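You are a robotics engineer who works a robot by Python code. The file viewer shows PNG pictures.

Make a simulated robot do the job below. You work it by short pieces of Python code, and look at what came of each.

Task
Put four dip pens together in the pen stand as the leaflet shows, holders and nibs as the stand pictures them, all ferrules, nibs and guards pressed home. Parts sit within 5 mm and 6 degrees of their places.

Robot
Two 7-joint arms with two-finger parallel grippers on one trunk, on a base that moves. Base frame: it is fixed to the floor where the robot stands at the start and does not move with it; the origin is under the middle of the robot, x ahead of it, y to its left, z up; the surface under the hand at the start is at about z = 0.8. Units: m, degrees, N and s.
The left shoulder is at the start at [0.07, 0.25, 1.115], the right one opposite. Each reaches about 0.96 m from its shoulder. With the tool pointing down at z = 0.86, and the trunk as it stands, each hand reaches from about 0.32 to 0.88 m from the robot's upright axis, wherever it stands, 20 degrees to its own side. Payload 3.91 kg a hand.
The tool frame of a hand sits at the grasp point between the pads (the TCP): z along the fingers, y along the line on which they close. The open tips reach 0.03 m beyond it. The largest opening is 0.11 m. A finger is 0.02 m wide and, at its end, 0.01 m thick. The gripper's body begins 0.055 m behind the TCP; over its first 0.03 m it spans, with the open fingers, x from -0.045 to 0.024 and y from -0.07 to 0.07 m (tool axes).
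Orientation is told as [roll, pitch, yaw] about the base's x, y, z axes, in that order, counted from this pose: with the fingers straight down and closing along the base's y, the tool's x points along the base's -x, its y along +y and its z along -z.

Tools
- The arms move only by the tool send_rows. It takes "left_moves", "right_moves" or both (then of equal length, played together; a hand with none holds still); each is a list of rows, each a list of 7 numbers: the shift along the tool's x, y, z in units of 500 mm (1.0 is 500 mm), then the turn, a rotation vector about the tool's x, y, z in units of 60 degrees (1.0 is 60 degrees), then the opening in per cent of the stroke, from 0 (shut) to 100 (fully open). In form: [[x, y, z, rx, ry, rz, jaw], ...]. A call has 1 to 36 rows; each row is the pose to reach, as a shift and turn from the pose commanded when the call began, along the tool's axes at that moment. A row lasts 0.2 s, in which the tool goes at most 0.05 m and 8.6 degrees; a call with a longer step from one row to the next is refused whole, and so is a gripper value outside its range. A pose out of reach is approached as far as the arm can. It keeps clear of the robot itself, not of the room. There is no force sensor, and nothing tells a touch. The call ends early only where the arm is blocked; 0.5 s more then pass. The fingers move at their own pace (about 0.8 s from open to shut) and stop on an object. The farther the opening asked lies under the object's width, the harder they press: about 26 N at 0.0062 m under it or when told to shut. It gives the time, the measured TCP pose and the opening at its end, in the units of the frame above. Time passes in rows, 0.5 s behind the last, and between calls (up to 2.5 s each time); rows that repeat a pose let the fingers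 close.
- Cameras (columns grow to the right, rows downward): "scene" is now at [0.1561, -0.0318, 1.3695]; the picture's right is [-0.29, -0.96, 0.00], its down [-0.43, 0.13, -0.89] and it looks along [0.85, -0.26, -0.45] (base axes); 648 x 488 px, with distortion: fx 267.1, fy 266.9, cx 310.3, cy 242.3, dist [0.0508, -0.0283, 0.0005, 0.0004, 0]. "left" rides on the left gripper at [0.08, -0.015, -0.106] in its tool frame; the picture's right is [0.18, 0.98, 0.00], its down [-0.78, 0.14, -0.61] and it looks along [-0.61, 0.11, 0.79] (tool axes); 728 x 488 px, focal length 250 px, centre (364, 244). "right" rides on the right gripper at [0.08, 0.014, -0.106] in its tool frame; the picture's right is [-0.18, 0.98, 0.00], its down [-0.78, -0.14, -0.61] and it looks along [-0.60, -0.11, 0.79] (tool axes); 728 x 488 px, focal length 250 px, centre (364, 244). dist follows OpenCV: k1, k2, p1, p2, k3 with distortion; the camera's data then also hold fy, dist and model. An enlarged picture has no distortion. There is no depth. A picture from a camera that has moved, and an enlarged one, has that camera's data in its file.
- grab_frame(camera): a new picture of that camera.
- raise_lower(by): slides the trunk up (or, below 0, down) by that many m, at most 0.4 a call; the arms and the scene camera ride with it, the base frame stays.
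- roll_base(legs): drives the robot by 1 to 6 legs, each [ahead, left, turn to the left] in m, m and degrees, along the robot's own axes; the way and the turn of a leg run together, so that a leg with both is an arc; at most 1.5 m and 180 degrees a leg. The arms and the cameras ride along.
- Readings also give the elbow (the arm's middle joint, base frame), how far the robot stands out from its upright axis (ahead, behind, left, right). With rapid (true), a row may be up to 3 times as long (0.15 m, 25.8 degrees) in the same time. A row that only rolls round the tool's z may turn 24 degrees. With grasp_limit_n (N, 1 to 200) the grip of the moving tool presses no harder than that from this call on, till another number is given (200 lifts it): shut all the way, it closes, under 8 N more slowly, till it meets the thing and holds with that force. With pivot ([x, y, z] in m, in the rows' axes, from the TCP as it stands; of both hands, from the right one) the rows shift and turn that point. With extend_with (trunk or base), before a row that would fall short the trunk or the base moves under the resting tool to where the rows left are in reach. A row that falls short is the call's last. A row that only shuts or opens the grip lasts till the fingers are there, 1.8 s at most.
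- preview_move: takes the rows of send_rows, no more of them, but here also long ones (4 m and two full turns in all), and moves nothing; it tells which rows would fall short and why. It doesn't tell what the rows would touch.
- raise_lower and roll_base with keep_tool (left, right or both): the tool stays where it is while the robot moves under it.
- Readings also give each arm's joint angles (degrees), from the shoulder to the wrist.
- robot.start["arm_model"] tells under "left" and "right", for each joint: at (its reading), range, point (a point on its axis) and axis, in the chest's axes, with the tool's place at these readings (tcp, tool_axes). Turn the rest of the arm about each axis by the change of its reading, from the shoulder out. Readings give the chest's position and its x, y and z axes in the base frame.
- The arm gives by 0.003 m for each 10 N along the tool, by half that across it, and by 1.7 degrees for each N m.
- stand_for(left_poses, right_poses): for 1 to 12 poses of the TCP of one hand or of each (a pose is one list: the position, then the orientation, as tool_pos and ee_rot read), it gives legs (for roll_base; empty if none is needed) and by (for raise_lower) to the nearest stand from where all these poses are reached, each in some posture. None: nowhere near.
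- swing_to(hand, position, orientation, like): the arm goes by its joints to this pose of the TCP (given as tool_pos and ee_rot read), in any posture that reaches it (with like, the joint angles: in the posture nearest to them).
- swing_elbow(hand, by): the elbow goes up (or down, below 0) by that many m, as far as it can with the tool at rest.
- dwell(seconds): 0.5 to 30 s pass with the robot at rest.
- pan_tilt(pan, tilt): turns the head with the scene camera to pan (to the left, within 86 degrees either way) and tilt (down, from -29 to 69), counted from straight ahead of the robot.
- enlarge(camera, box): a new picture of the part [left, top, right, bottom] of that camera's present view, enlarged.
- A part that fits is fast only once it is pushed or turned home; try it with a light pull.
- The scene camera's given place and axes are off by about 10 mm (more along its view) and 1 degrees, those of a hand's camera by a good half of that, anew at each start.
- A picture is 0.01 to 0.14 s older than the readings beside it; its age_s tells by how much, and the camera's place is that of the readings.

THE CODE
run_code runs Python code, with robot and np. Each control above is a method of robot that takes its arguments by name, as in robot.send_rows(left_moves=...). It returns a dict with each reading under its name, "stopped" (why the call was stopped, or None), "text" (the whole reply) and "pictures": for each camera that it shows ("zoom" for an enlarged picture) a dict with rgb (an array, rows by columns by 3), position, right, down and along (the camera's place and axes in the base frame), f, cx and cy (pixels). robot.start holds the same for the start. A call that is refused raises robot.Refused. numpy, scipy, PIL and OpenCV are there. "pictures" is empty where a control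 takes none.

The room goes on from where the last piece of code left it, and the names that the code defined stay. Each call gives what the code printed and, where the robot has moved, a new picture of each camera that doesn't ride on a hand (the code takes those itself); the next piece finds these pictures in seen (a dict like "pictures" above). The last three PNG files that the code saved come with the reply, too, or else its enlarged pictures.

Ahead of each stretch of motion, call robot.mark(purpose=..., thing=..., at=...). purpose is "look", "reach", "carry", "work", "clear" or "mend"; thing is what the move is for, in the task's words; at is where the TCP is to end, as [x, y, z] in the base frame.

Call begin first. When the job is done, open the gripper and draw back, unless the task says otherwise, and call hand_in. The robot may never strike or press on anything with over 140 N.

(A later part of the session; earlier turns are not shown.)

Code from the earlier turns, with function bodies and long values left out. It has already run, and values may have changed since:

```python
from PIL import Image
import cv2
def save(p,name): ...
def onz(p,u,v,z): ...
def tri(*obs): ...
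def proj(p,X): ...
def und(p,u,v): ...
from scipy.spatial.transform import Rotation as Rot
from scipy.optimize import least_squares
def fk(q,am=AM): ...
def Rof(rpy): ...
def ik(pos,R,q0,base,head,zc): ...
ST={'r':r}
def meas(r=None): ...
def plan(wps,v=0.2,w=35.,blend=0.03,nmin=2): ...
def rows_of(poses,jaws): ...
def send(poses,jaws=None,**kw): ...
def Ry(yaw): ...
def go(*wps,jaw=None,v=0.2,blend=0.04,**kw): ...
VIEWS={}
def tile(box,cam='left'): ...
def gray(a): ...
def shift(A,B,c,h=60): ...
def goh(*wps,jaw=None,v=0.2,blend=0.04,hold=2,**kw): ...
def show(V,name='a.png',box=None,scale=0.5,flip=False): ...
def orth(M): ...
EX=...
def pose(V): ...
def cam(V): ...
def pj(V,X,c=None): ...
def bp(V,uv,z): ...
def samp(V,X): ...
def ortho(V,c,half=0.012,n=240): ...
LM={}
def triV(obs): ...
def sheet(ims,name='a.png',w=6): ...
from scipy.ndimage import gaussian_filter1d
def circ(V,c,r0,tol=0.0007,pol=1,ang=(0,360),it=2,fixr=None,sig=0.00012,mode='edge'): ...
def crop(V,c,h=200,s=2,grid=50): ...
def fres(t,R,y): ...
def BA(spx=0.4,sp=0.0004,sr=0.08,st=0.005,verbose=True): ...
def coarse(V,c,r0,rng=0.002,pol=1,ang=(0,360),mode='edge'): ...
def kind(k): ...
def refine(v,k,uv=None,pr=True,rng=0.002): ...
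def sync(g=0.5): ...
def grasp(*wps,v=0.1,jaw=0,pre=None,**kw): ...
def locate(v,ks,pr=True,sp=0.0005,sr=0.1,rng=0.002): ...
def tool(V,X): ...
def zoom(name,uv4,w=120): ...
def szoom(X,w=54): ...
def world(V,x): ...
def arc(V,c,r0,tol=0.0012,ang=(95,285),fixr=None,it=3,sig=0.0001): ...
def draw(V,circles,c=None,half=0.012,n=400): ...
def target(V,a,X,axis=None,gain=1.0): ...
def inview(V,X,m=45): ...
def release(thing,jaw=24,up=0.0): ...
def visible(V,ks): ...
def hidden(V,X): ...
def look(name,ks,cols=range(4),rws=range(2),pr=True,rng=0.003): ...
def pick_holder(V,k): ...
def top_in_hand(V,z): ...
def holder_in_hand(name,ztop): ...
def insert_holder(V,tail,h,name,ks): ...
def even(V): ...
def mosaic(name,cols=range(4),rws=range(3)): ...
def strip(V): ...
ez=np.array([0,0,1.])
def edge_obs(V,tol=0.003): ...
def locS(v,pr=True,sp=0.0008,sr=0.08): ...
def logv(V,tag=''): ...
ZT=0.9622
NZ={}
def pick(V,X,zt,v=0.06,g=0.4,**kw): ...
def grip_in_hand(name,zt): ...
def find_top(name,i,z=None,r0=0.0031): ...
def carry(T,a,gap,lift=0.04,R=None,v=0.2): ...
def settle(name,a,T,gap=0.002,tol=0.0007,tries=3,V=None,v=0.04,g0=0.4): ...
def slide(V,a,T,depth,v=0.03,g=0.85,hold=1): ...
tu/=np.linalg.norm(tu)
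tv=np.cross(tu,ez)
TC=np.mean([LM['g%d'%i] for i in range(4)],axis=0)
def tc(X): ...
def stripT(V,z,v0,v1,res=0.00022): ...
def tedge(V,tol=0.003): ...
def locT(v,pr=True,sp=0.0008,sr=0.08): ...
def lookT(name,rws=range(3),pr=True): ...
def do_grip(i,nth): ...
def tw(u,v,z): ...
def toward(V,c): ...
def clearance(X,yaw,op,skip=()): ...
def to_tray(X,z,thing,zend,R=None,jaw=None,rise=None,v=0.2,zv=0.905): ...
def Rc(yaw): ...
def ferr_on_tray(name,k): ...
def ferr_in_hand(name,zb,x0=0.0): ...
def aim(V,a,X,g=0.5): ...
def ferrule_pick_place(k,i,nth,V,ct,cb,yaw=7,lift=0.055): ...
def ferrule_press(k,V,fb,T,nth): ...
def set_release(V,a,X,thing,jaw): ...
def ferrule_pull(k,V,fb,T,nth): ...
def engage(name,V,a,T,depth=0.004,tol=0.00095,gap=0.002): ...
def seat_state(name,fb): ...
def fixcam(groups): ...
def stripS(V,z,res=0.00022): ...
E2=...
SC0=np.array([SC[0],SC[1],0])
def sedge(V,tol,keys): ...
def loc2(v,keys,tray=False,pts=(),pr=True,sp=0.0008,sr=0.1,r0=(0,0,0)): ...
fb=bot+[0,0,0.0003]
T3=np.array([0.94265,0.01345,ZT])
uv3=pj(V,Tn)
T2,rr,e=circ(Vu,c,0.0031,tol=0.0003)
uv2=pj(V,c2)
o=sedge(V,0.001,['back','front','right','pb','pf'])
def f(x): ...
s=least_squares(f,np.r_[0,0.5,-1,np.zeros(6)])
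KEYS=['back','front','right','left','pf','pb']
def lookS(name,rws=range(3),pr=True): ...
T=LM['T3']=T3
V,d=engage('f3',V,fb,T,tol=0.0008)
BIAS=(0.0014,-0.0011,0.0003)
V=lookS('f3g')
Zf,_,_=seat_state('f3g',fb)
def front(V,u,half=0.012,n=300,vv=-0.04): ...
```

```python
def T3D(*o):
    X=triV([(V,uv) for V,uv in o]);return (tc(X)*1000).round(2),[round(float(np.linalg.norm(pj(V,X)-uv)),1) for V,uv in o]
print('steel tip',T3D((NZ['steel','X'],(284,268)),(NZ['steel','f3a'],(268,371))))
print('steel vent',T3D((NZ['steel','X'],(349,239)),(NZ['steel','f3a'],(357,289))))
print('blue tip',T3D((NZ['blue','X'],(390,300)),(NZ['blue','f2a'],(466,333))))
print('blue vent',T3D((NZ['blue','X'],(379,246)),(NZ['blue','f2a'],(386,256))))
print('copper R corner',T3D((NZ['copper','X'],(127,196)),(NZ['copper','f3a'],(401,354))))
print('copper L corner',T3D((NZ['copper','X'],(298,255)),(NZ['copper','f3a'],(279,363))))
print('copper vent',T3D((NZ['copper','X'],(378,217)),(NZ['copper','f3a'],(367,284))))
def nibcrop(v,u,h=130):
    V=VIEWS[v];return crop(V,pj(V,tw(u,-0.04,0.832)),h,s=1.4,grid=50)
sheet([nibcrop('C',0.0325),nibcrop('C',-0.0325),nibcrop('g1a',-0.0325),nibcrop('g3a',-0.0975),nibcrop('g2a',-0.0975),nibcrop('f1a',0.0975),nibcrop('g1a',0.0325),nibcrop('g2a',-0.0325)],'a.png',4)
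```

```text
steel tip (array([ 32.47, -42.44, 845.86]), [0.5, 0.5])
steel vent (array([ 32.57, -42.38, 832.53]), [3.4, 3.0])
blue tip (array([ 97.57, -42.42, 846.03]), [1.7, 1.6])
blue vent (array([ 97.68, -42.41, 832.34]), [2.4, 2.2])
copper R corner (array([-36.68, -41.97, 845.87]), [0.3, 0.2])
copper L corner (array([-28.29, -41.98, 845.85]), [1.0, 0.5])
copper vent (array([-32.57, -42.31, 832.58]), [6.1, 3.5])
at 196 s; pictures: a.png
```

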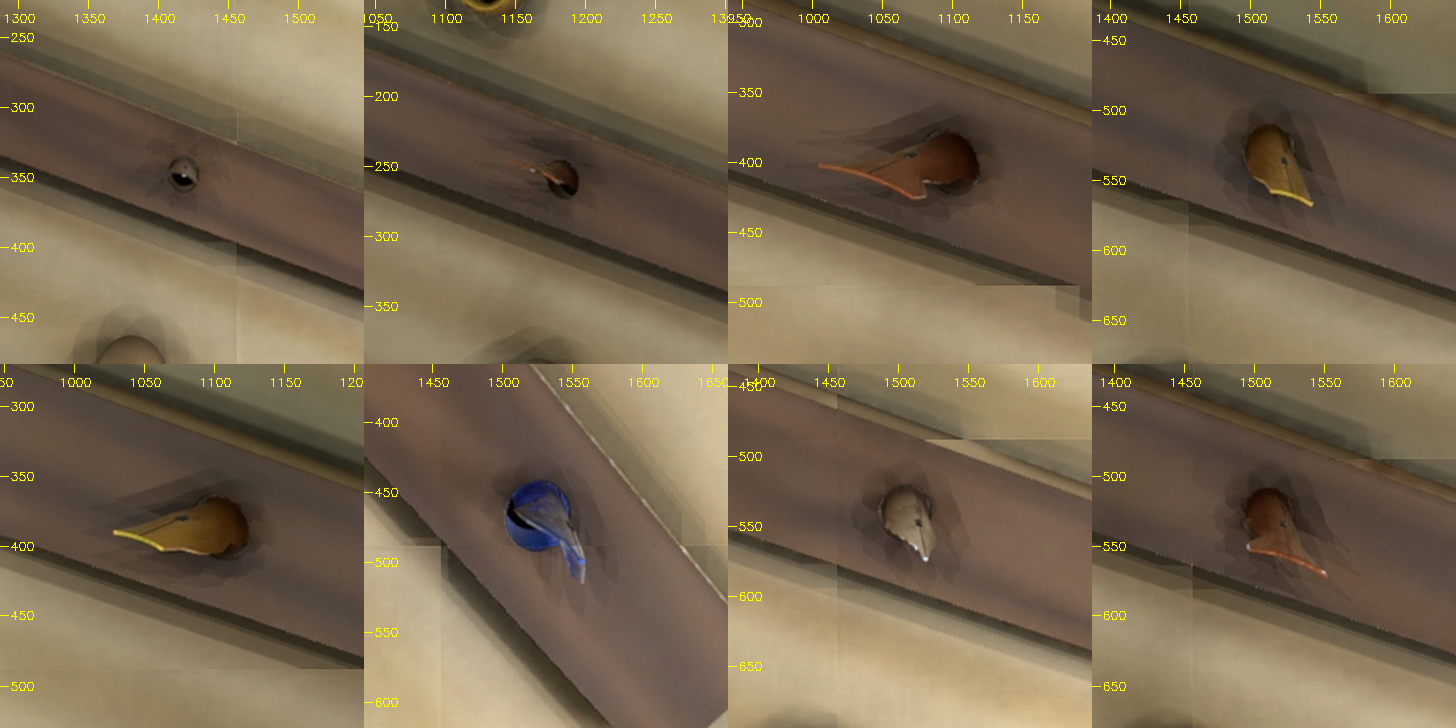

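```python
NU={'blue':0.0975,'steel':0.0325,'copper':-0.0325,'gold':-0.0975}
set_release(VIEWS['f3g'],fb,T+[0,0,-0.0104],'fourth ferrule',20)
XN=0.0045
def nib_goal(n): return tw(NU[n],-0.0413,0.818)
Xn=nib_goal('steel');tp=Xn-Rc(87.8)@np.array([XN,0,0])-np.array([0.001,-0.0015,0])
to_tray(tp,0.884,'steel nib',0.853,R=Rc(87.8),jaw=13,rise=1.012,zv=0.915)
V=lookT('nsa');logv(V);show(V);print(tool(V,Xn)*1000)
Zn=zoom('nsa',pj(V,tw(NU['steel'],-0.04,0.83)),w=90);save(Zn,'b.png');print(pj(Zn,tw(NU['steel'],-0.0424,0.8459)),pj(Zn,tw(NU['steel'],-0.04,0.818)))
```

```text
t 196.9 n 3 stop None pos [0.9429 0.0141 0.9842] rot [0.2, 0.0, 97.0] err mm [ 1.7  -0.72  0.82] open 0.0224 elbow [0.6389, 0.186, 1.3079] q [44.8, 85.9, -66.6, 66.2, -83.5, 68.9, -50.7] chest z 1.3342
t 199.8 n 14 stop None pos [ 0.7885 -0.1611  0.8861] rot [0.2, 0.0, 88.0] err mm [-0.   -0.89  2.1 ] open 0.0144 elbow [0.654, 0.1368, 1.2583] q [45.5, 75.9, -75.1, 90.0, -101.3, 61.6, -22.5] chest z 1.3343
nsa dpose [-0.09  0.   -0.56  0.08 -0.23 -0.07] {'nb': (0.12, 17), 'nf': (-0.03, 21), 'hf': (0.01, 25), 'tl': (0.01, 9), 'tf': (0.05, 24)}
   true-cmd [-0.09 -0.89  1.54]
[ 5.1732 -1.0682 67.5375]
[388.0881 334.5999] [367.4341 187.6144]
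at 200 s; pictures: scene, a.png, b.png
```

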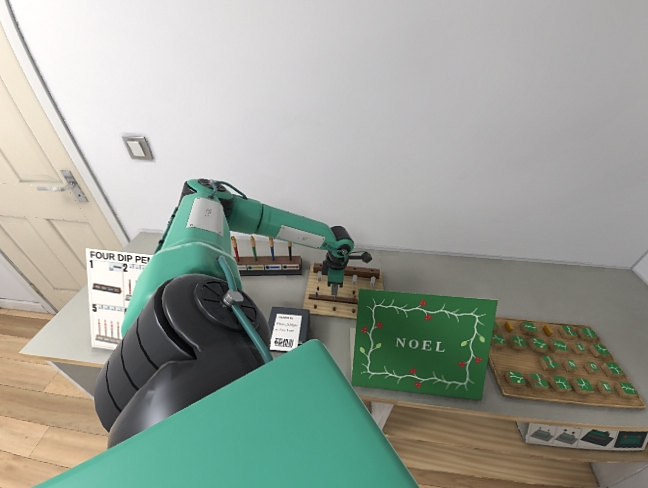

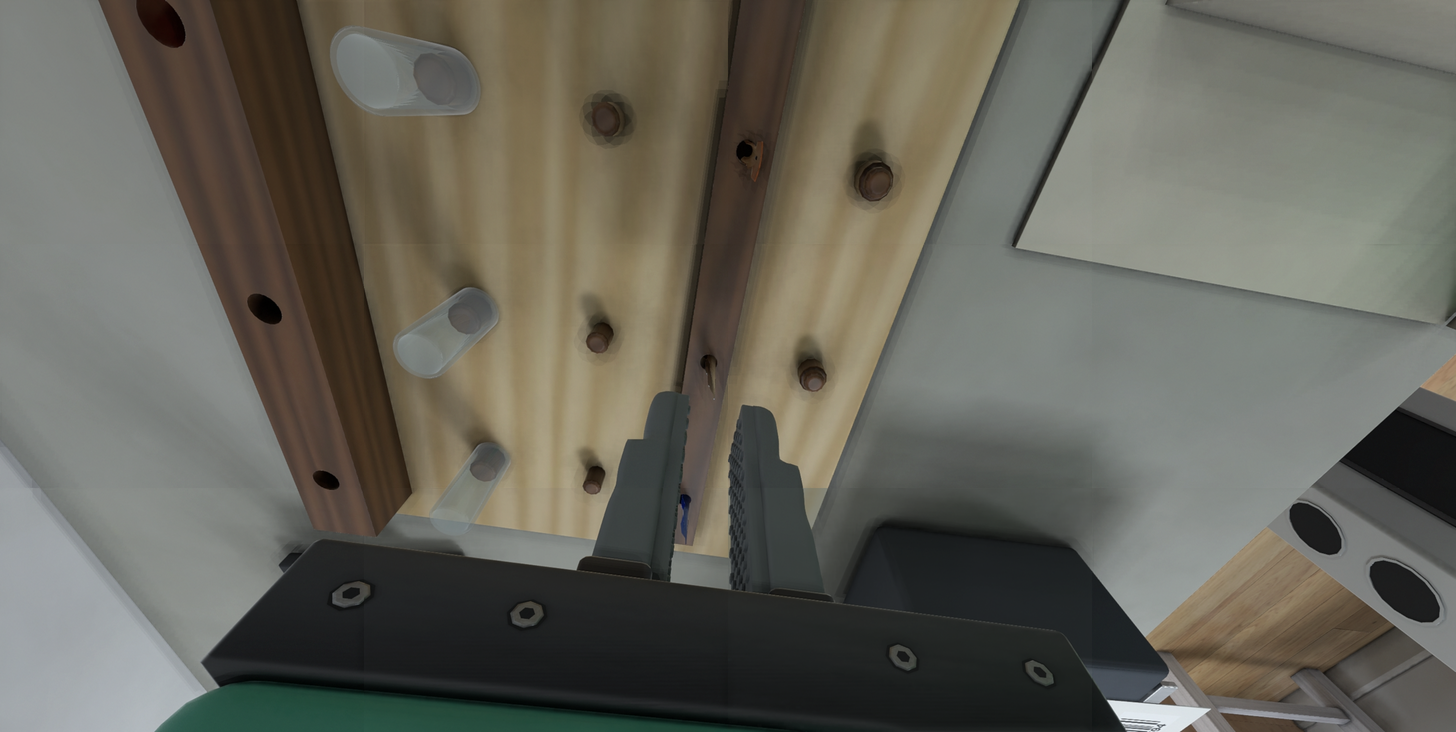

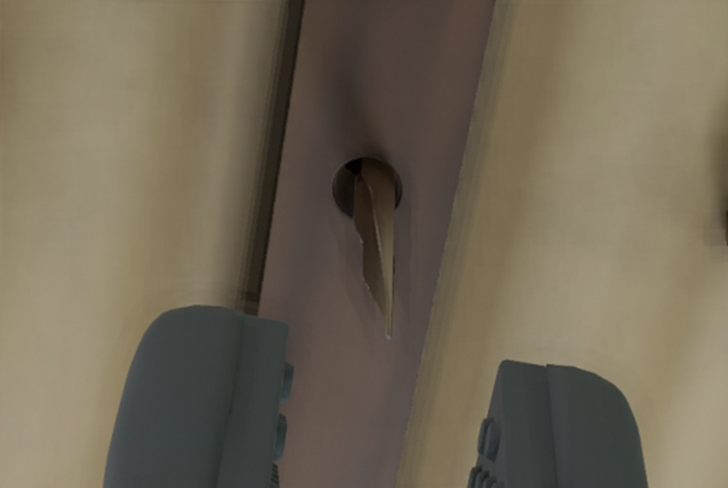

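```python
def nib_down(n,key,V,zt=0.035):
    global BIAS
    BIAS=(0.0003,-0.0008,0.0008)
    Xn=nib_goal(n);a=aim(V,[XN,0,zt],Xn,g=0.5)
    goh((a[0]+[0,0,0.02],a[1]),a,v=0.05,blend=0.01,hold=1)
    V=lookT(key+'b');logv(V);x=tool(V,Xn);print('goal in tool',(x*1000).round(2))
    if abs(x[1])>0.0009:
        goh(aim(V,[XN,0,zt],Xn,g=0.6),v=0.01,hold=0)
        V=lookT(key+'b');logv(V);x=tool(V,Xn);print('goal in tool',(x*1000).round(2))
    return V
V=nib_down('steel','ns',V)
Zb=zoom('nsb',(1425,790),w=90);save(Zb,'a.png')
r=send([(ST['cp'],ST['cR'])],[0])
V=lookT('nsc');logv(V);print('hole in tool',tool(V,tw(NU['steel'],-0.04,0.818))*1000,'tip',tool(V,tw(NU['steel'],-0.0424,0.8459))*1000)
Zc=zoom('nsc',(1425,820),w=90);save(Zc,'b.png')
```

```text
t 201.1 n 6 stop None pos [ 0.7899 -0.1618  0.8544] rot [0.2, -0.1, 87.9] err mm [ 0.53 -0.88  2.57] open 0.0144 elbow [0.6553, 0.1271, 1.2406] q [43.5, 73.2, -75.8, 86.4, -102.0, 58.8, -23.3] chest z 1.3343
nsb dpose [-0.49  0.02 -1.4   0.01 -0.16 -0.02] {'nb': (0.12, 9), 'nf': (-0.08, 10), 'hf': (0.0, 19), 'tf': (0.03, 24)}
   true-cmd [ 0.04 -0.86  1.17]
goal in tool [ 4.5  -0.11 34.99]
t 201.7 n 1 stop None pos [ 0.7901 -0.1623  0.8545] rot [0.2, -0.1, 87.9] err mm [ 0.73 -1.38  2.67] open 0.0016 elbow [0.6553, 0.1271, 1.2406] q [43.5, 73.1, -75.8, 86.3, -102.0, 58.9, -23.3] chest z 1.3343
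nsc dpose [-0.3   0.01 -1.49  0.02 -0.08 -0.05] {'nb': (0.18, 5), 'hf': (0.01, 19), 'tf': (0.02, 28)}
   true-cmd [ 0.43 -1.37  1.17]
hole in tool [ 4.0105 -1.0468 34.999 ] tip [3.9517 1.4097 7.104 ]
at 202 s; pictures: scene, a.png, b.png
```

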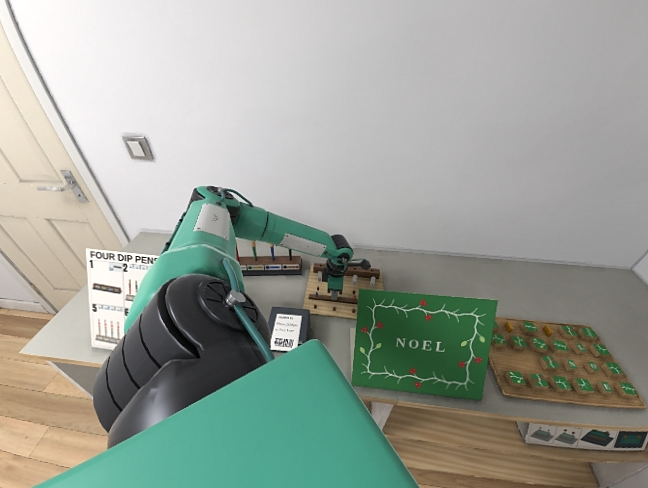

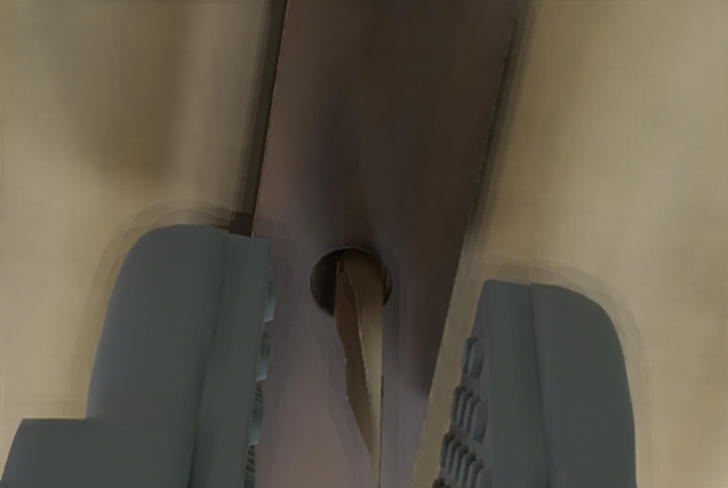

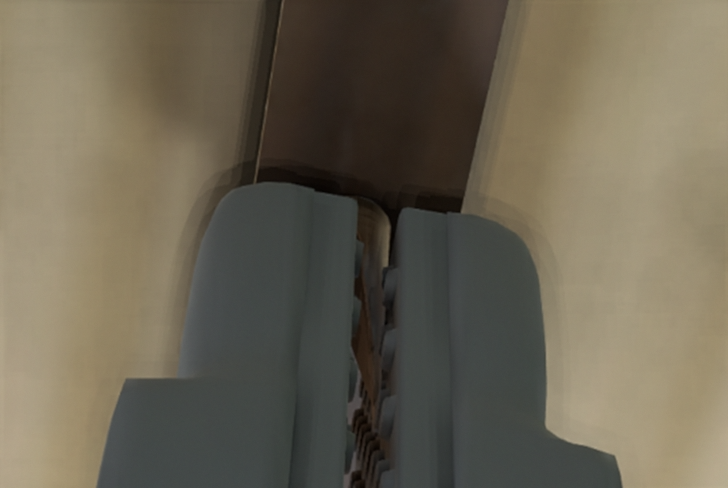

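```python
def carry2(T,a,gap,R,lift=0.05,v=0.19,slow=0.014):
    p=ST['cp'].copy();e=np.array(T)+[0,0,gap]-R@a-np.array(BIAS)
    zc=max(e[2]+0.012,CLEAR+a[2])
    m=np.array([min(0.86,p[0]+0.05),p[1]+0.45*(e[1]-p[1]),zc-0.01])
    d=e-m;d[2]=0;d/=np.linalg.norm(d)
    Rm=Rot.from_rotvec(0.6*Rot.from_matrix(R@ST['cR'].T).as_rotvec()).as_matrix()@ST['cR']
    P=plan([(p+[0,0,lift],ST['cR']),(m,Rm),(np.array([e[0],e[1],zc])-0.006*d,R),(e,R)],v=v,blend=0.02)
    return send(P+[P[-1]]*2)
CLEAR=0.985
sb=np.array([0.0040,-0.00105,0.0447]);T=LM['T0']=np.array([0.9186,0.2155,ZT])
BIAS=(0.0014,-0.0006,0.0003)
robot.mark(purpose='carry',thing='steel nib into the red pen',at=[T[0],T[1]+0.004,0.997])
carry2(T,sb,0.014,Rc(96.8))
V=lookS('nsd');logv(V);show(V)
Zd=zoom('nsd',(1425,740),w=90);save(Zd,'b.png')
Sz=szoom(T+[0,0.006,-0.012],44);save(Sz,'c.png')
print(pj(Zd,world(Zd,sb)),pj(Zd,T))
```

```text
t 205.9 n 20 stop None pos [0.9167 0.2205 1.022 ] rot [0.0, -0.2, 96.7] err mm [1.02 0.55 1.4 ] open 0.0015 elbow [0.5867, 0.2513, 1.3823] q [45.3, 102.4, -83.7, 63.4, -62.7, 61.7, -74.8] chest z 1.3334
nsd dpose [ 0.73 -1.12  0.59 -0.11 -0.03  0.01] {'back': (0.02, 36), 'front': (0.03, 38), 'left': (0.0, 16), 'pf': (-0.02, 40), 'pb': (-0.84, 9)} []
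   true-cmd [ 1.75 -0.56  1.99]
[357.6691 340.4524] [365.9848 259.54  ]
at 206 s; pictures: scene, a.png, b.png, c.png
```

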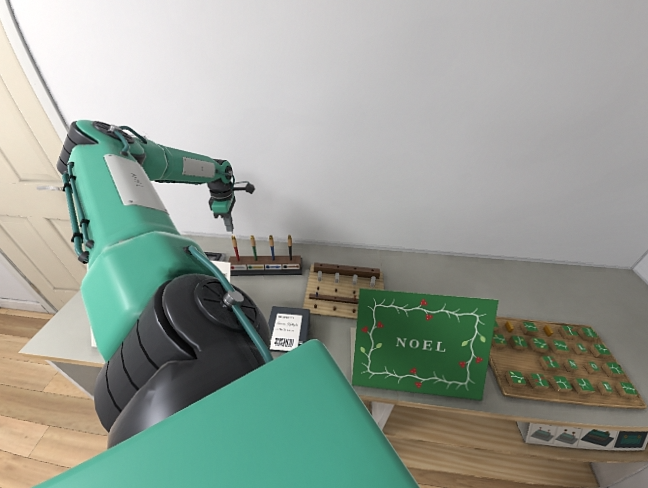

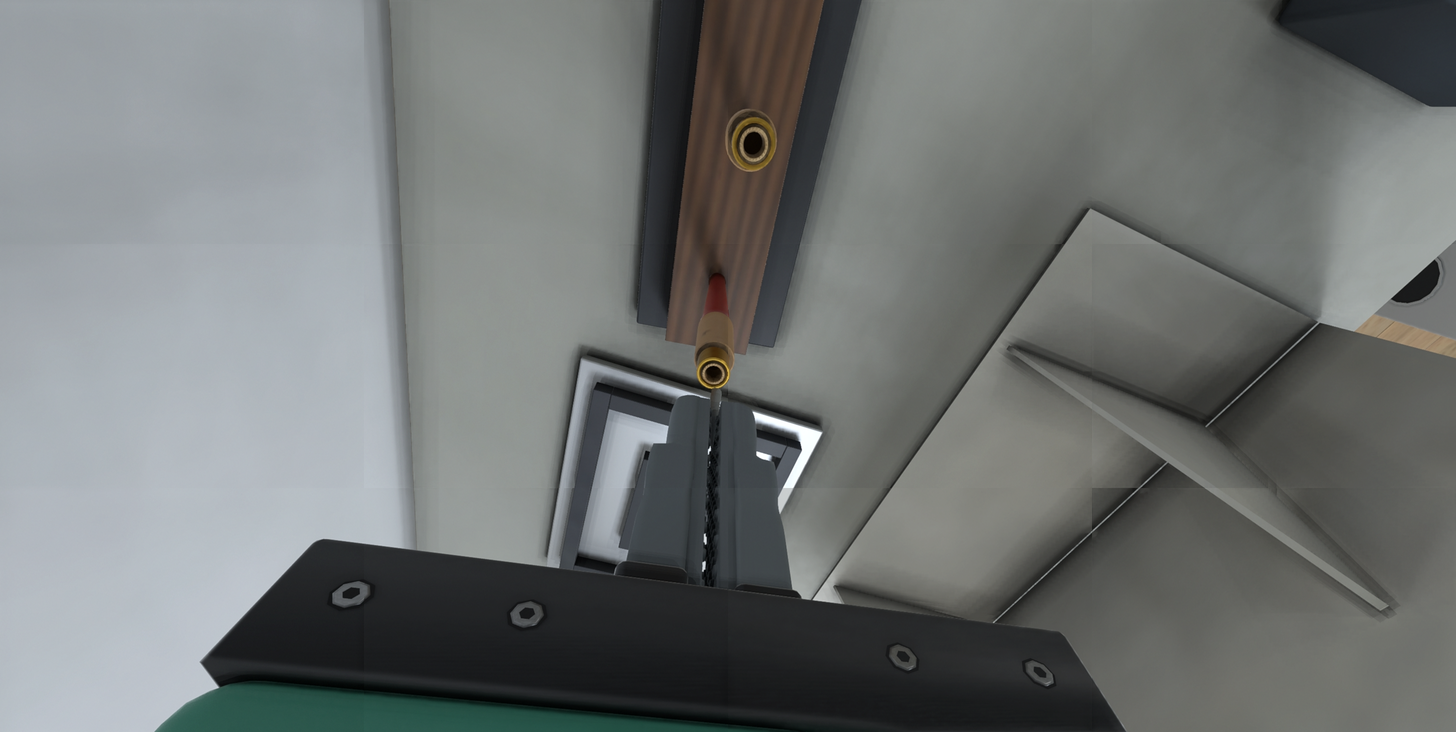

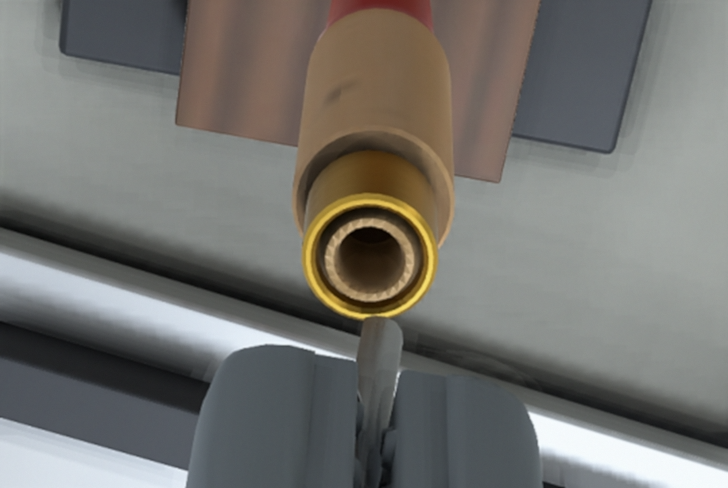

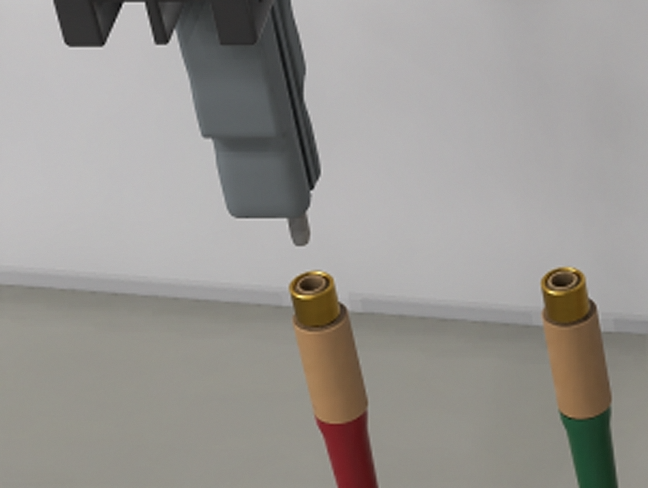

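```python
def mag(V,c,h,s,gain=1.6,grid=20):
    x0,y0=int(c[0]-h),int(c[1]-h)
    a=V['rgb'][max(y0,0):y0+2*h,max(x0,0):x0+2*h];a=cv2.copyMakeBorder(a,max(-y0,0),2*h-a.shape[0]-max(-y0,0),max(-x0,0),2*h-a.shape[1]-max(-x0,0),cv2.BORDER_CONSTANT)
    a=cv2.resize(a,None,fx=s,fy=s,interpolation=cv2.INTER_CUBIC);a=np.clip(a.astype(float)*gain,0,255).astype(np.uint8)
    for x in range((x0//grid+1)*grid,x0+2*h,grid):
        cv2.line(a,(int((x-x0)*s),0),(int((x-x0)*s),8),(255,0,0),1);cv2.putText(a,str(x),(int((x-x0)*s)-15,22),0,0.4,(255,0,0),1)
    for y in range((y0//grid+1)*grid,y0+2*h,grid):
        cv2.line(a,(0,int((y-y0)*s)),(8,int((y-y0)*s)),(255,0,0),1);cv2.putText(a,str(y),(10,int((y-y0)*s)+4),0,0.4,(255,0,0),1)
    return a
Zd=zoom('nsd',(1425,830),w=90)
sheet([mag(Zd,(378,230),120,3,1.9),mag(Sz,(300,245),60,6,1.5)],'a.png',2)
print(Zd['f'],Zd['cx'],Zd['cy'],pj(Zd,world(Zd,sb)))
sheet([mag(Zb,(355,330),120,3,2.6),mag(NZ['gold','f3a'],(340,220),120,3,2.0)],'b.png',2)
Zl=zoom('nsd',(1500,288),w=90);save(Zl,'c.png')
```

```text
2022.2 428.7 535.2 [357.6691 154.4524]
at 206 s; pictures: a.png, b.png, c.png
```

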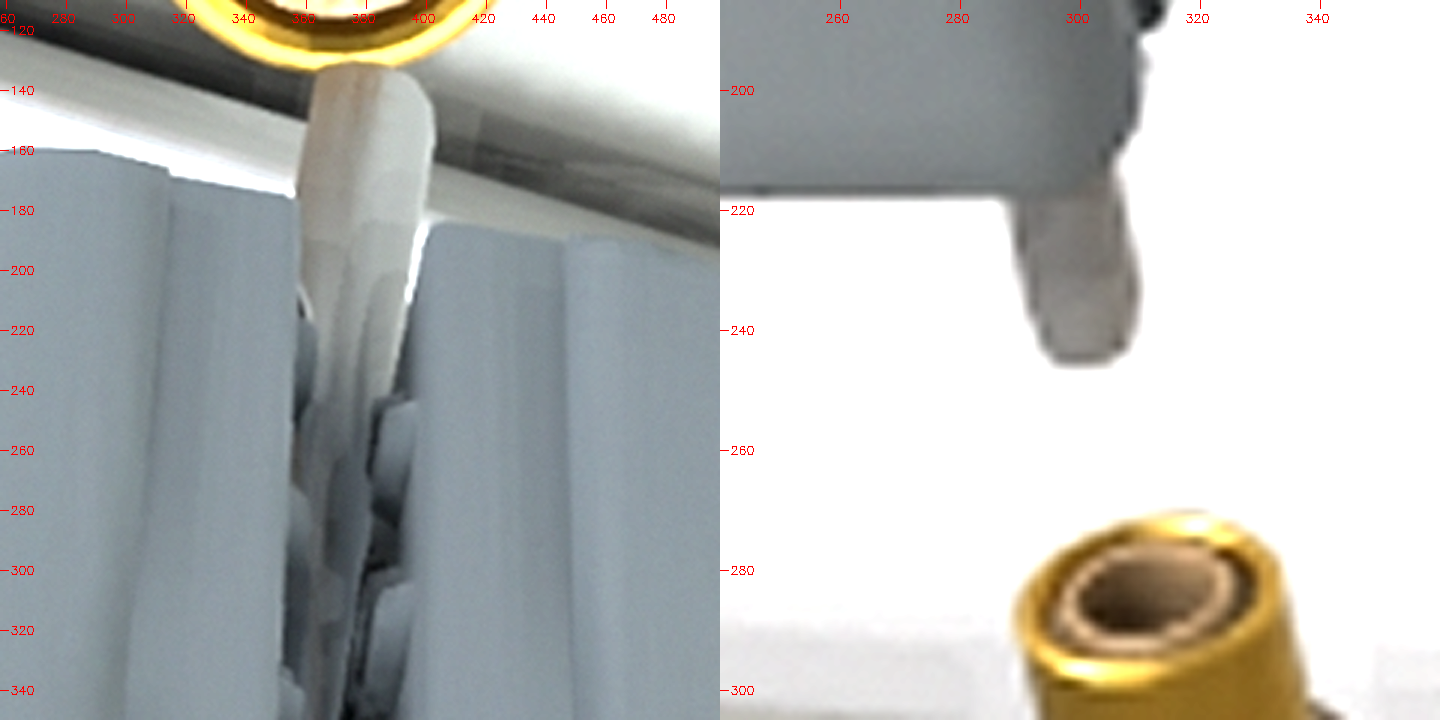

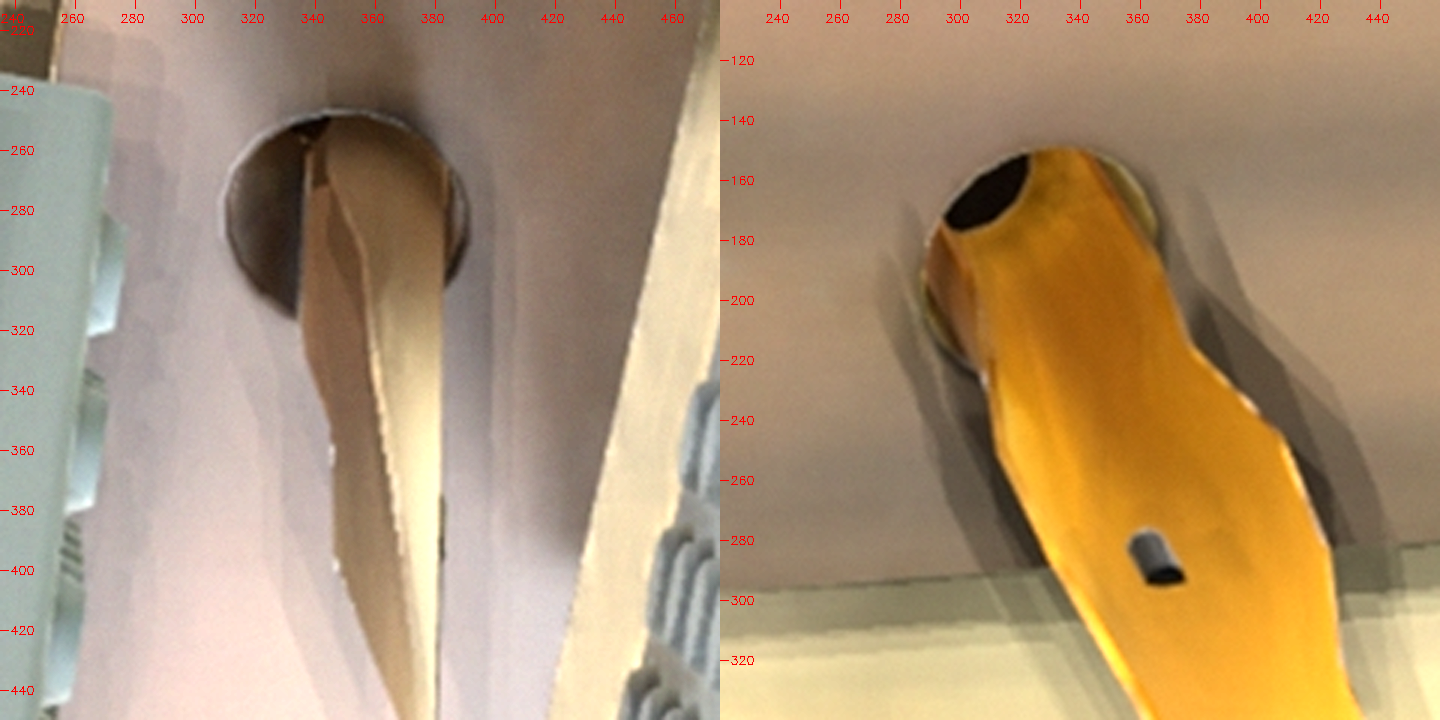

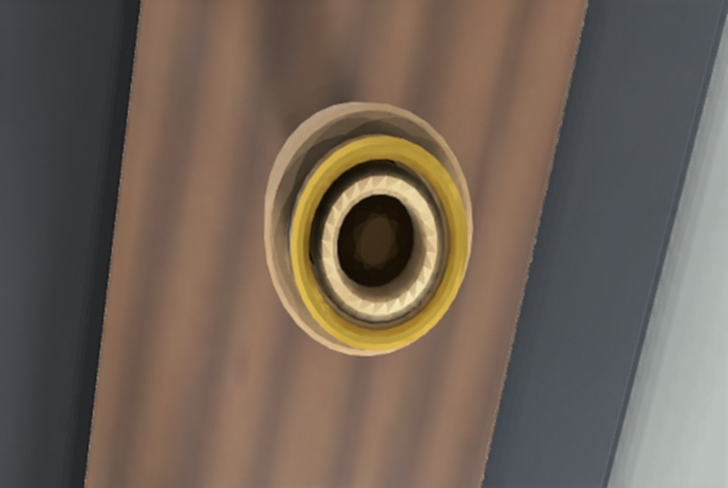

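```python
def onx(V,uv,x):
    d=EX['R']@np.array([(uv[0]-V['cx'])/V['f'],(uv[1]-V['cy'])/V['f'],1]);return EX['t']+d*(x-EX['t'][0])/d[0]
for uv in [(402.5,152),(401,170),(397,187),(393.5,208),(390,238),(383,272),(378,310),(372,348)]: print('spine',uv,(onx(Zd,uv,0.0042)*1000).round(2))
for uv in [(363,135),(360,155),(357.5,172),(359,200)]: print('edge',uv,(onx(Zd,uv,0.0066)*1000).round(2))
print('end',(onx(Zd,(376,130.5),0.0062)*1000).round(2),(onx(Zd,(397,137),0.0052)*1000).round(2))
for uv in [(383,270),(382.5,320),(382.5,400),(381,445)]: print('before',uv,(onx(Zb,uv,0.0047)*1000).round(2))
print('before edge',(onx(Zb,(344,262),0.0071)*1000).round(2),'hole',tool(Zb,tw(NU['steel'],-0.04,0.818))*1000)
print('pad',[(onx(Zd,uv,0.0096)*1000).round(2) for uv in [(356,176),(402,184),(397,245),(356,280)]])
def side(V,x,y0=-0.008,y1=0.008,z0=0.012,z1=0.052,res=5e-5):
    y=np.arange(y0,y1,res)+res/2;z=np.arange(z0,z1,res)+res/2
    X=np.stack(np.broadcast_arrays(x,y[None,:],z[:,None]),-1)
    a=np.ascontiguousarray(np.clip(samp(V,world(V,X))*1.8,0,255).astype(np.uint8))
    for yy in range(-6,8,2):
        u=int(round((yy*1e-3-y0)/res));a[::8,u]=(255,0,0);cv2.putText(a,str(yy),(u-6,12),0,0.4,(255,0,0),1)
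    for zz in range(15,52,5):
        v=int(round((zz*1e-3-z0)/res));a[v,::8]=(255,0,0);cv2.putText(a,str(zz),(2,v-2),0,0.4,(255,0,0),1)
    return a
sheet([side(Zb,0.0047),side(Zc,0.0042),side(Zd,0.0042)],'a.png',3)
```

```text
spine (402.5, 152) [ 4.2   2.62 46.13]
spine (401, 170) [ 4.2   2.51 42.85]
spine (397, 187) [ 4.2   2.21 39.78]
spine (393.5, 208) [ 4.2   1.96 36.15]
spine (390, 238) [ 4.2   1.73 31.23]
spine (383, 272) [ 4.2   1.26 25.87]
spine (378, 310) [ 4.2   0.97 20.29]
spine (372, 348) [ 4.2   0.62 15.01]
edge (363, 135) [ 6.6  -1.02 43.  ]
edge (360, 155) [ 6.6  -1.18 39.39]
edge (357.5, 172) [ 6.6  -1.31 36.43]
edge (359, 200) [ 6.6  -1.09 31.89]
end [ 6.2   0.07 45.05] [ 5.2   1.97 46.62]
before (383, 270) [ 4.7   1.01 38.04]
before (382.5, 320) [ 4.7   1.08 29.94]
before (382.5, 400) [ 4.7   1.23 18.28]
before (381, 445) [ 4.7   1.21 12.3 ]
before edge [ 7.1  -2.37 33.56] hole [ 4.5    -1.4066 34.9896]
pad [array([ 9.6 , -1.78, 29.78]), array([ 9.6 ,  1.68, 29.76]), array([ 9.6 ,  1.37, 20.38]), array([ 9.6 , -1.42, 14.56])]
at 206 s; pictures: a.png
```

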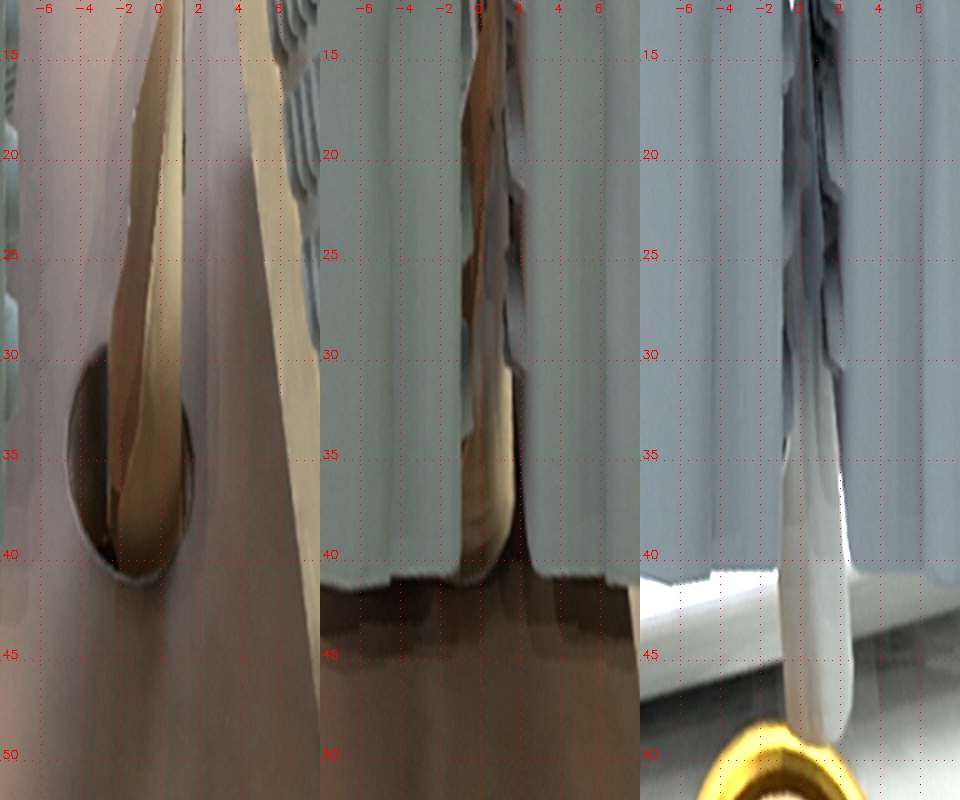

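```python
def scene_fix(Sz):
    "scene picture with its mount error removed (from the earlier fit)"
    R=Rot.from_rotvec(np.radians([-0.14,-0.46,-0.43])).as_matrix();q=dict(Sz);q['position']=Sz['position']+np.array([0.01225,0.00538,0.00322])
    for k in ('right','down','along'): q[k]=R@Sz[k]
    return q
Sq=scene_fix(Sz);off=np.array([311.7,284.5])-proj(Sq,LM['T0']);print(off,np.array([565,279])-proj(Sq,LM['T1']))
V=VIEWS['nsd']
Tn,Zt,im2=find_top('nsd',0);T1n,_,im3=find_top('nsd',1);sheet([im2,im3],'a.png',2)
ax=np.array([0,0.066,1.]);sb=np.array([0.0041,0.00013,0.0449])
for nm,Tq in (('map',LM['T0']),('here',Tn)):
    d=world(V,sb)-Tq;print(nm,d*1000,'bottom',proj(Sq,LM['T0']+d)+off,'3 mm up',proj(Sq,LM['T0']+world(V,sb-0.003*ax)-Tq)+off,'8mm',proj(Sq,LM['T0']+world(V,sb-0.007*ax)-Tq)+off)
g=Sz['rgb'].astype(float).mean(-1)
for v in (220,224,228,232,236,240,243):
    row=g[v,275:325];G=gaussian_filter1d(row,0.8,order=1);i,j=G.argmin(),G.argmax()
    sub=lambda G,i:i+0.5*(G[i-1]-G[i+1])/(G[i-1]-2*G[i]+G[i+1])
    l,rg=sub(G,i)+275.5,sub(G,j)+275.5;print(v+0.5,round(l,2),round(rg,2),round((l+rg)/2,2))
```

```text
[-0.8742  0.5784] [ 1.8316 -2.7496]
T0 [0.9182 0.2155 0.9622] lean [-0.31 -0.35] r 3.11 0.02
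T1 [0.9267 0.1479 0.9622] lean [ 0.13 -0.53] r 3.02 0.033
map [-0.8141 -0.1365 15.4839] bottom [300.7423 241.3321] 3 mm up [298.8522 232.0443] 8mm [296.3212 219.6071]
here [-0.4507 -0.1345 15.4839] bottom [301.1695 240.5061] 3 mm up [299.2808 231.2195] 8mm [296.7516 218.7838]
220.5 288.02 307.89 297.95
224.5 288.67 308.24 298.46
228.5 288.95 309.77 299.36
232.5 290.58 310.19 300.38
236.5 290.91 309.99 300.45
240.5 292.82 308.95 300.89
243.5 293.61 307.9 300.76
at 206 s; pictures: a.png
```

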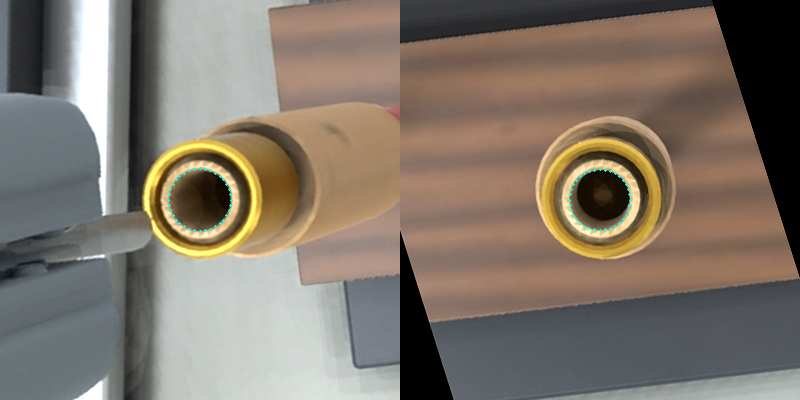

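```python
def aim_axis(V,a,X,axis,g=0.4):
    p,R=pose(V);d=R@(np.asarray(axis)/np.linalg.norm(axis));dR=Rot.from_rotvec(np.cross(d,[0,0,-1.])).as_matrix()
    e=g*(p-ST['cp'])+(1-g)*np.array(BIAS)
    return np.asarray(X)-dR@R@np.asarray(a)-e,dR@ST['cR']
T=LM['T0']=Tn;sb=np.array([0.0042,0.00013,0.0449])
KEYS=['back','front','right','left','pf']
V=loc2('nsd',KEYS);Tn,_,_=find_top('nsd',0);T=LM['T0']=Tn
r=goh(aim_axis(V,sb,T+[0,0,0.002],ax),v=0.03,hold=1)
V=lookS('nse');logv(V);print('offset',((world(V,sb)-T)*1000).round(2),'axis',np.degrees(V['R']@ax).round(2))
Ze=zoom('nse',(1425,800),w=90);save(Ze,'a.png');Sz=szoom(T+[0,0.006,-0.012],44);save(Sz,'b.png')
```

```text
nsd dpose [ 0.87 -1.14  0.38 -0.09  0.02  0.  ] {'back': (0.0, 36), 'front': (0.01, 38), 'left': (0.02, 15), 'pf': (-0.01, 40)} []
T0 [0.9184 0.2154 0.9622] lean [-0.19 -0.43] r 3.11 0.02
t 207.1 n 4 stop None pos [0.9159 0.2198 1.0084] rot [-3.7, 0.1, 96.7] err mm [ 2.43 -0.05  0.28] open 0.0015 elbow [0.5779, 0.255, 1.3876] q [44.8, 103.5, -86.2, 66.7, -62.6, 54.8, -73.5] chest z 1.3334
nse dpose [-0.81 -1.01  0.48 -0.08  0.17 -0.04] {'back': (0.01, 36), 'front': (0.04, 38), 'left': (0.0, 18), 'pf': (-0.03, 40)} []
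   true-cmd [ 1.63 -1.06  0.76]
offset [-0.15 -0.61  1.87] axis [ -0.23  -0.19 -57.42]
at 207 s; pictures: scene, a.png, b.png
```

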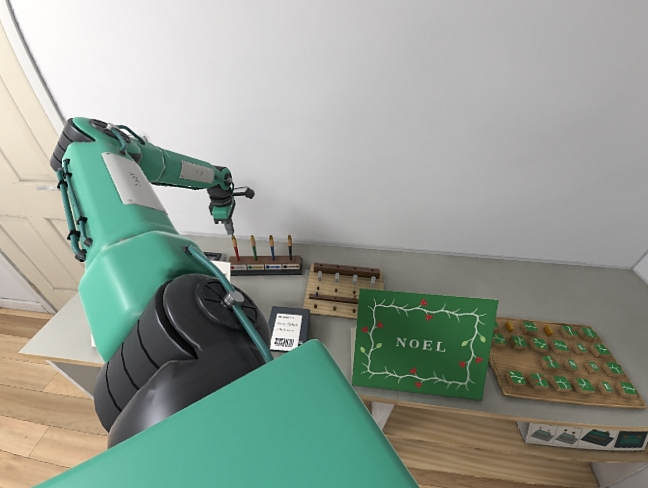

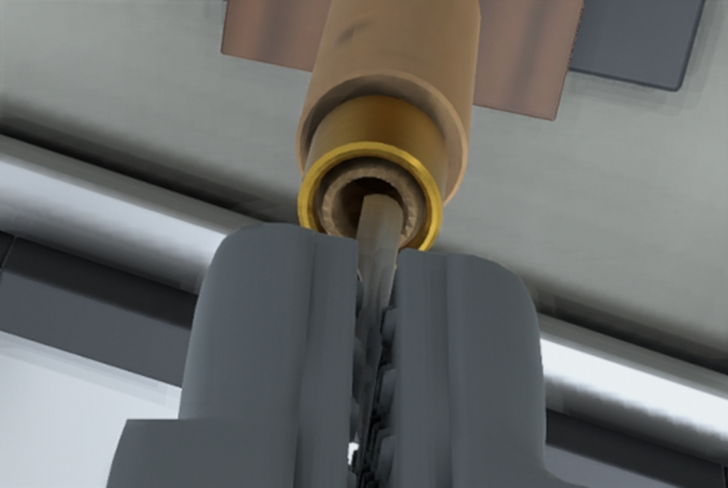

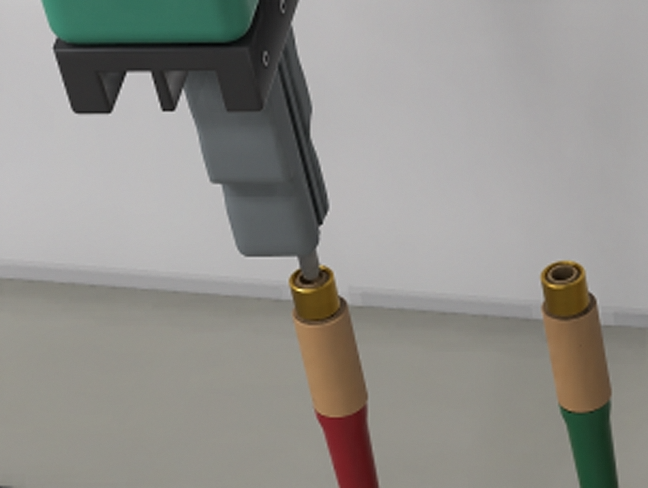

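```python
slide(V,sb,T,0.0035,v=0.012,g=0.55)
V=lookS('nsf');logv(V);print('offset',((world(V,sb)-T)*1000).round(2))
Zf=zoom('nsf',(1425,800),w=90);save(Zf,'a.png');Sz=szoom(T+[0,0.006,-0.012],44);save(Sz,'b.png')
```

```text
t 208.0 n 4 stop None pos [0.9163 0.2196 1.0035] rot [-3.7, 0.1, 96.7] err mm [ 2.58 -0.66  0.54] open 0.0015 elbow [0.5823, 0.2526, 1.3818] q [44.7, 102.8, -86.6, 66.1, -62.2, 54.3, -73.7] chest z 1.3334
nsf dpose [-0.09 -1.05 -0.04 -0.08  0.14 -0.04] {'back': (0.01, 36), 'front': (0.04, 38), 'left': (0.0, 16), 'pf': (-0.03, 40)} []
   true-cmd [ 2.49 -1.7   0.51]
offset [ 0.99 -0.85 -3.54]
at 208 s; pictures: scene, a.png, b.png
```

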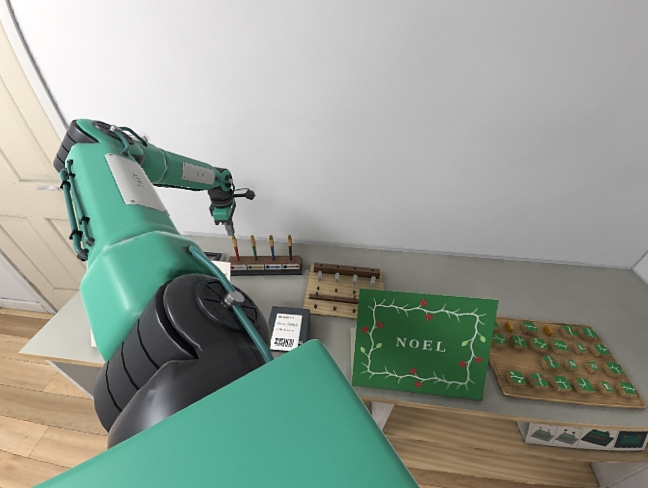

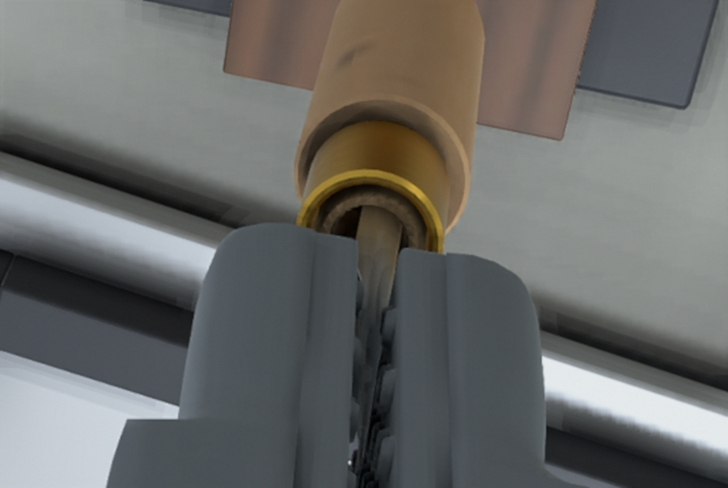

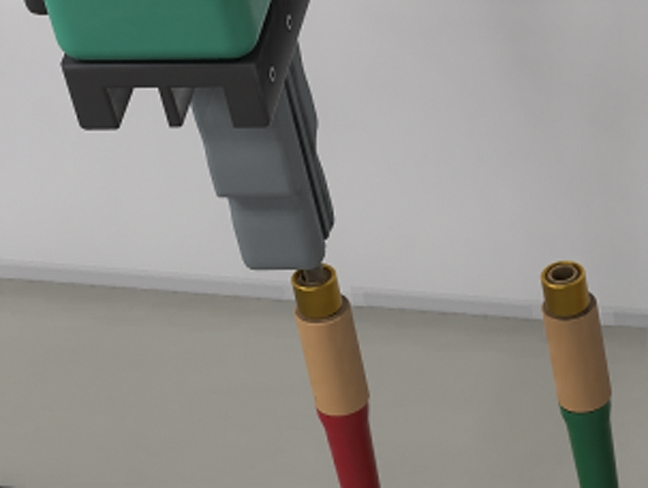

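```python
BIAS=(0.0018,-0.0011,0.0005)
robot.mark(purpose='work',thing='press the steel nib home',at=[T[0],T[1]+0.004,0.996])
r=goh(aim(V,sb,T+[0,0,-0.014],g=0.5),v=0.015,hold=1)
V=lookS('nsg');logv(V);print('offset',((world(V,sb)-T)*1000).round(2))
Zg=zoom('nsg',(1425,800),w=90);save(Zg,'a.png');Sz=szoom(T+[0,0.006,-0.012],44);save(Sz,'b.png')
sheet([side(Ze,0.0042),side(Zf,0.0042),side(Zg,0.0042)],'c.png',3)
```

```text
t 209.3 n 6 stop None pos [0.9146 0.2213 0.9977] rot [-3.7, 0.2, 96.7] err mm [1.52 0.49 5.19] open 0.0015 elbow [0.5835, 0.2508, 1.3782] q [44.5, 102.3, -87.7, 65.6, -61.3, 53.2, -74.3] chest z 1.3327
nsg dpose [ 0.33 -0.78 -0.61 -0.03 -0.01  0.03] {'back': (-0.0, 35), 'front': (0.01, 38), 'left': (0.03, 15), 'pf': (-0.0, 40)} []
   true-cmd [ 1.85 -0.29  4.58]
offset [-0.16  1.08 -9.91]
at 209 s; pictures: scene, a.png, b.png, c.png
```

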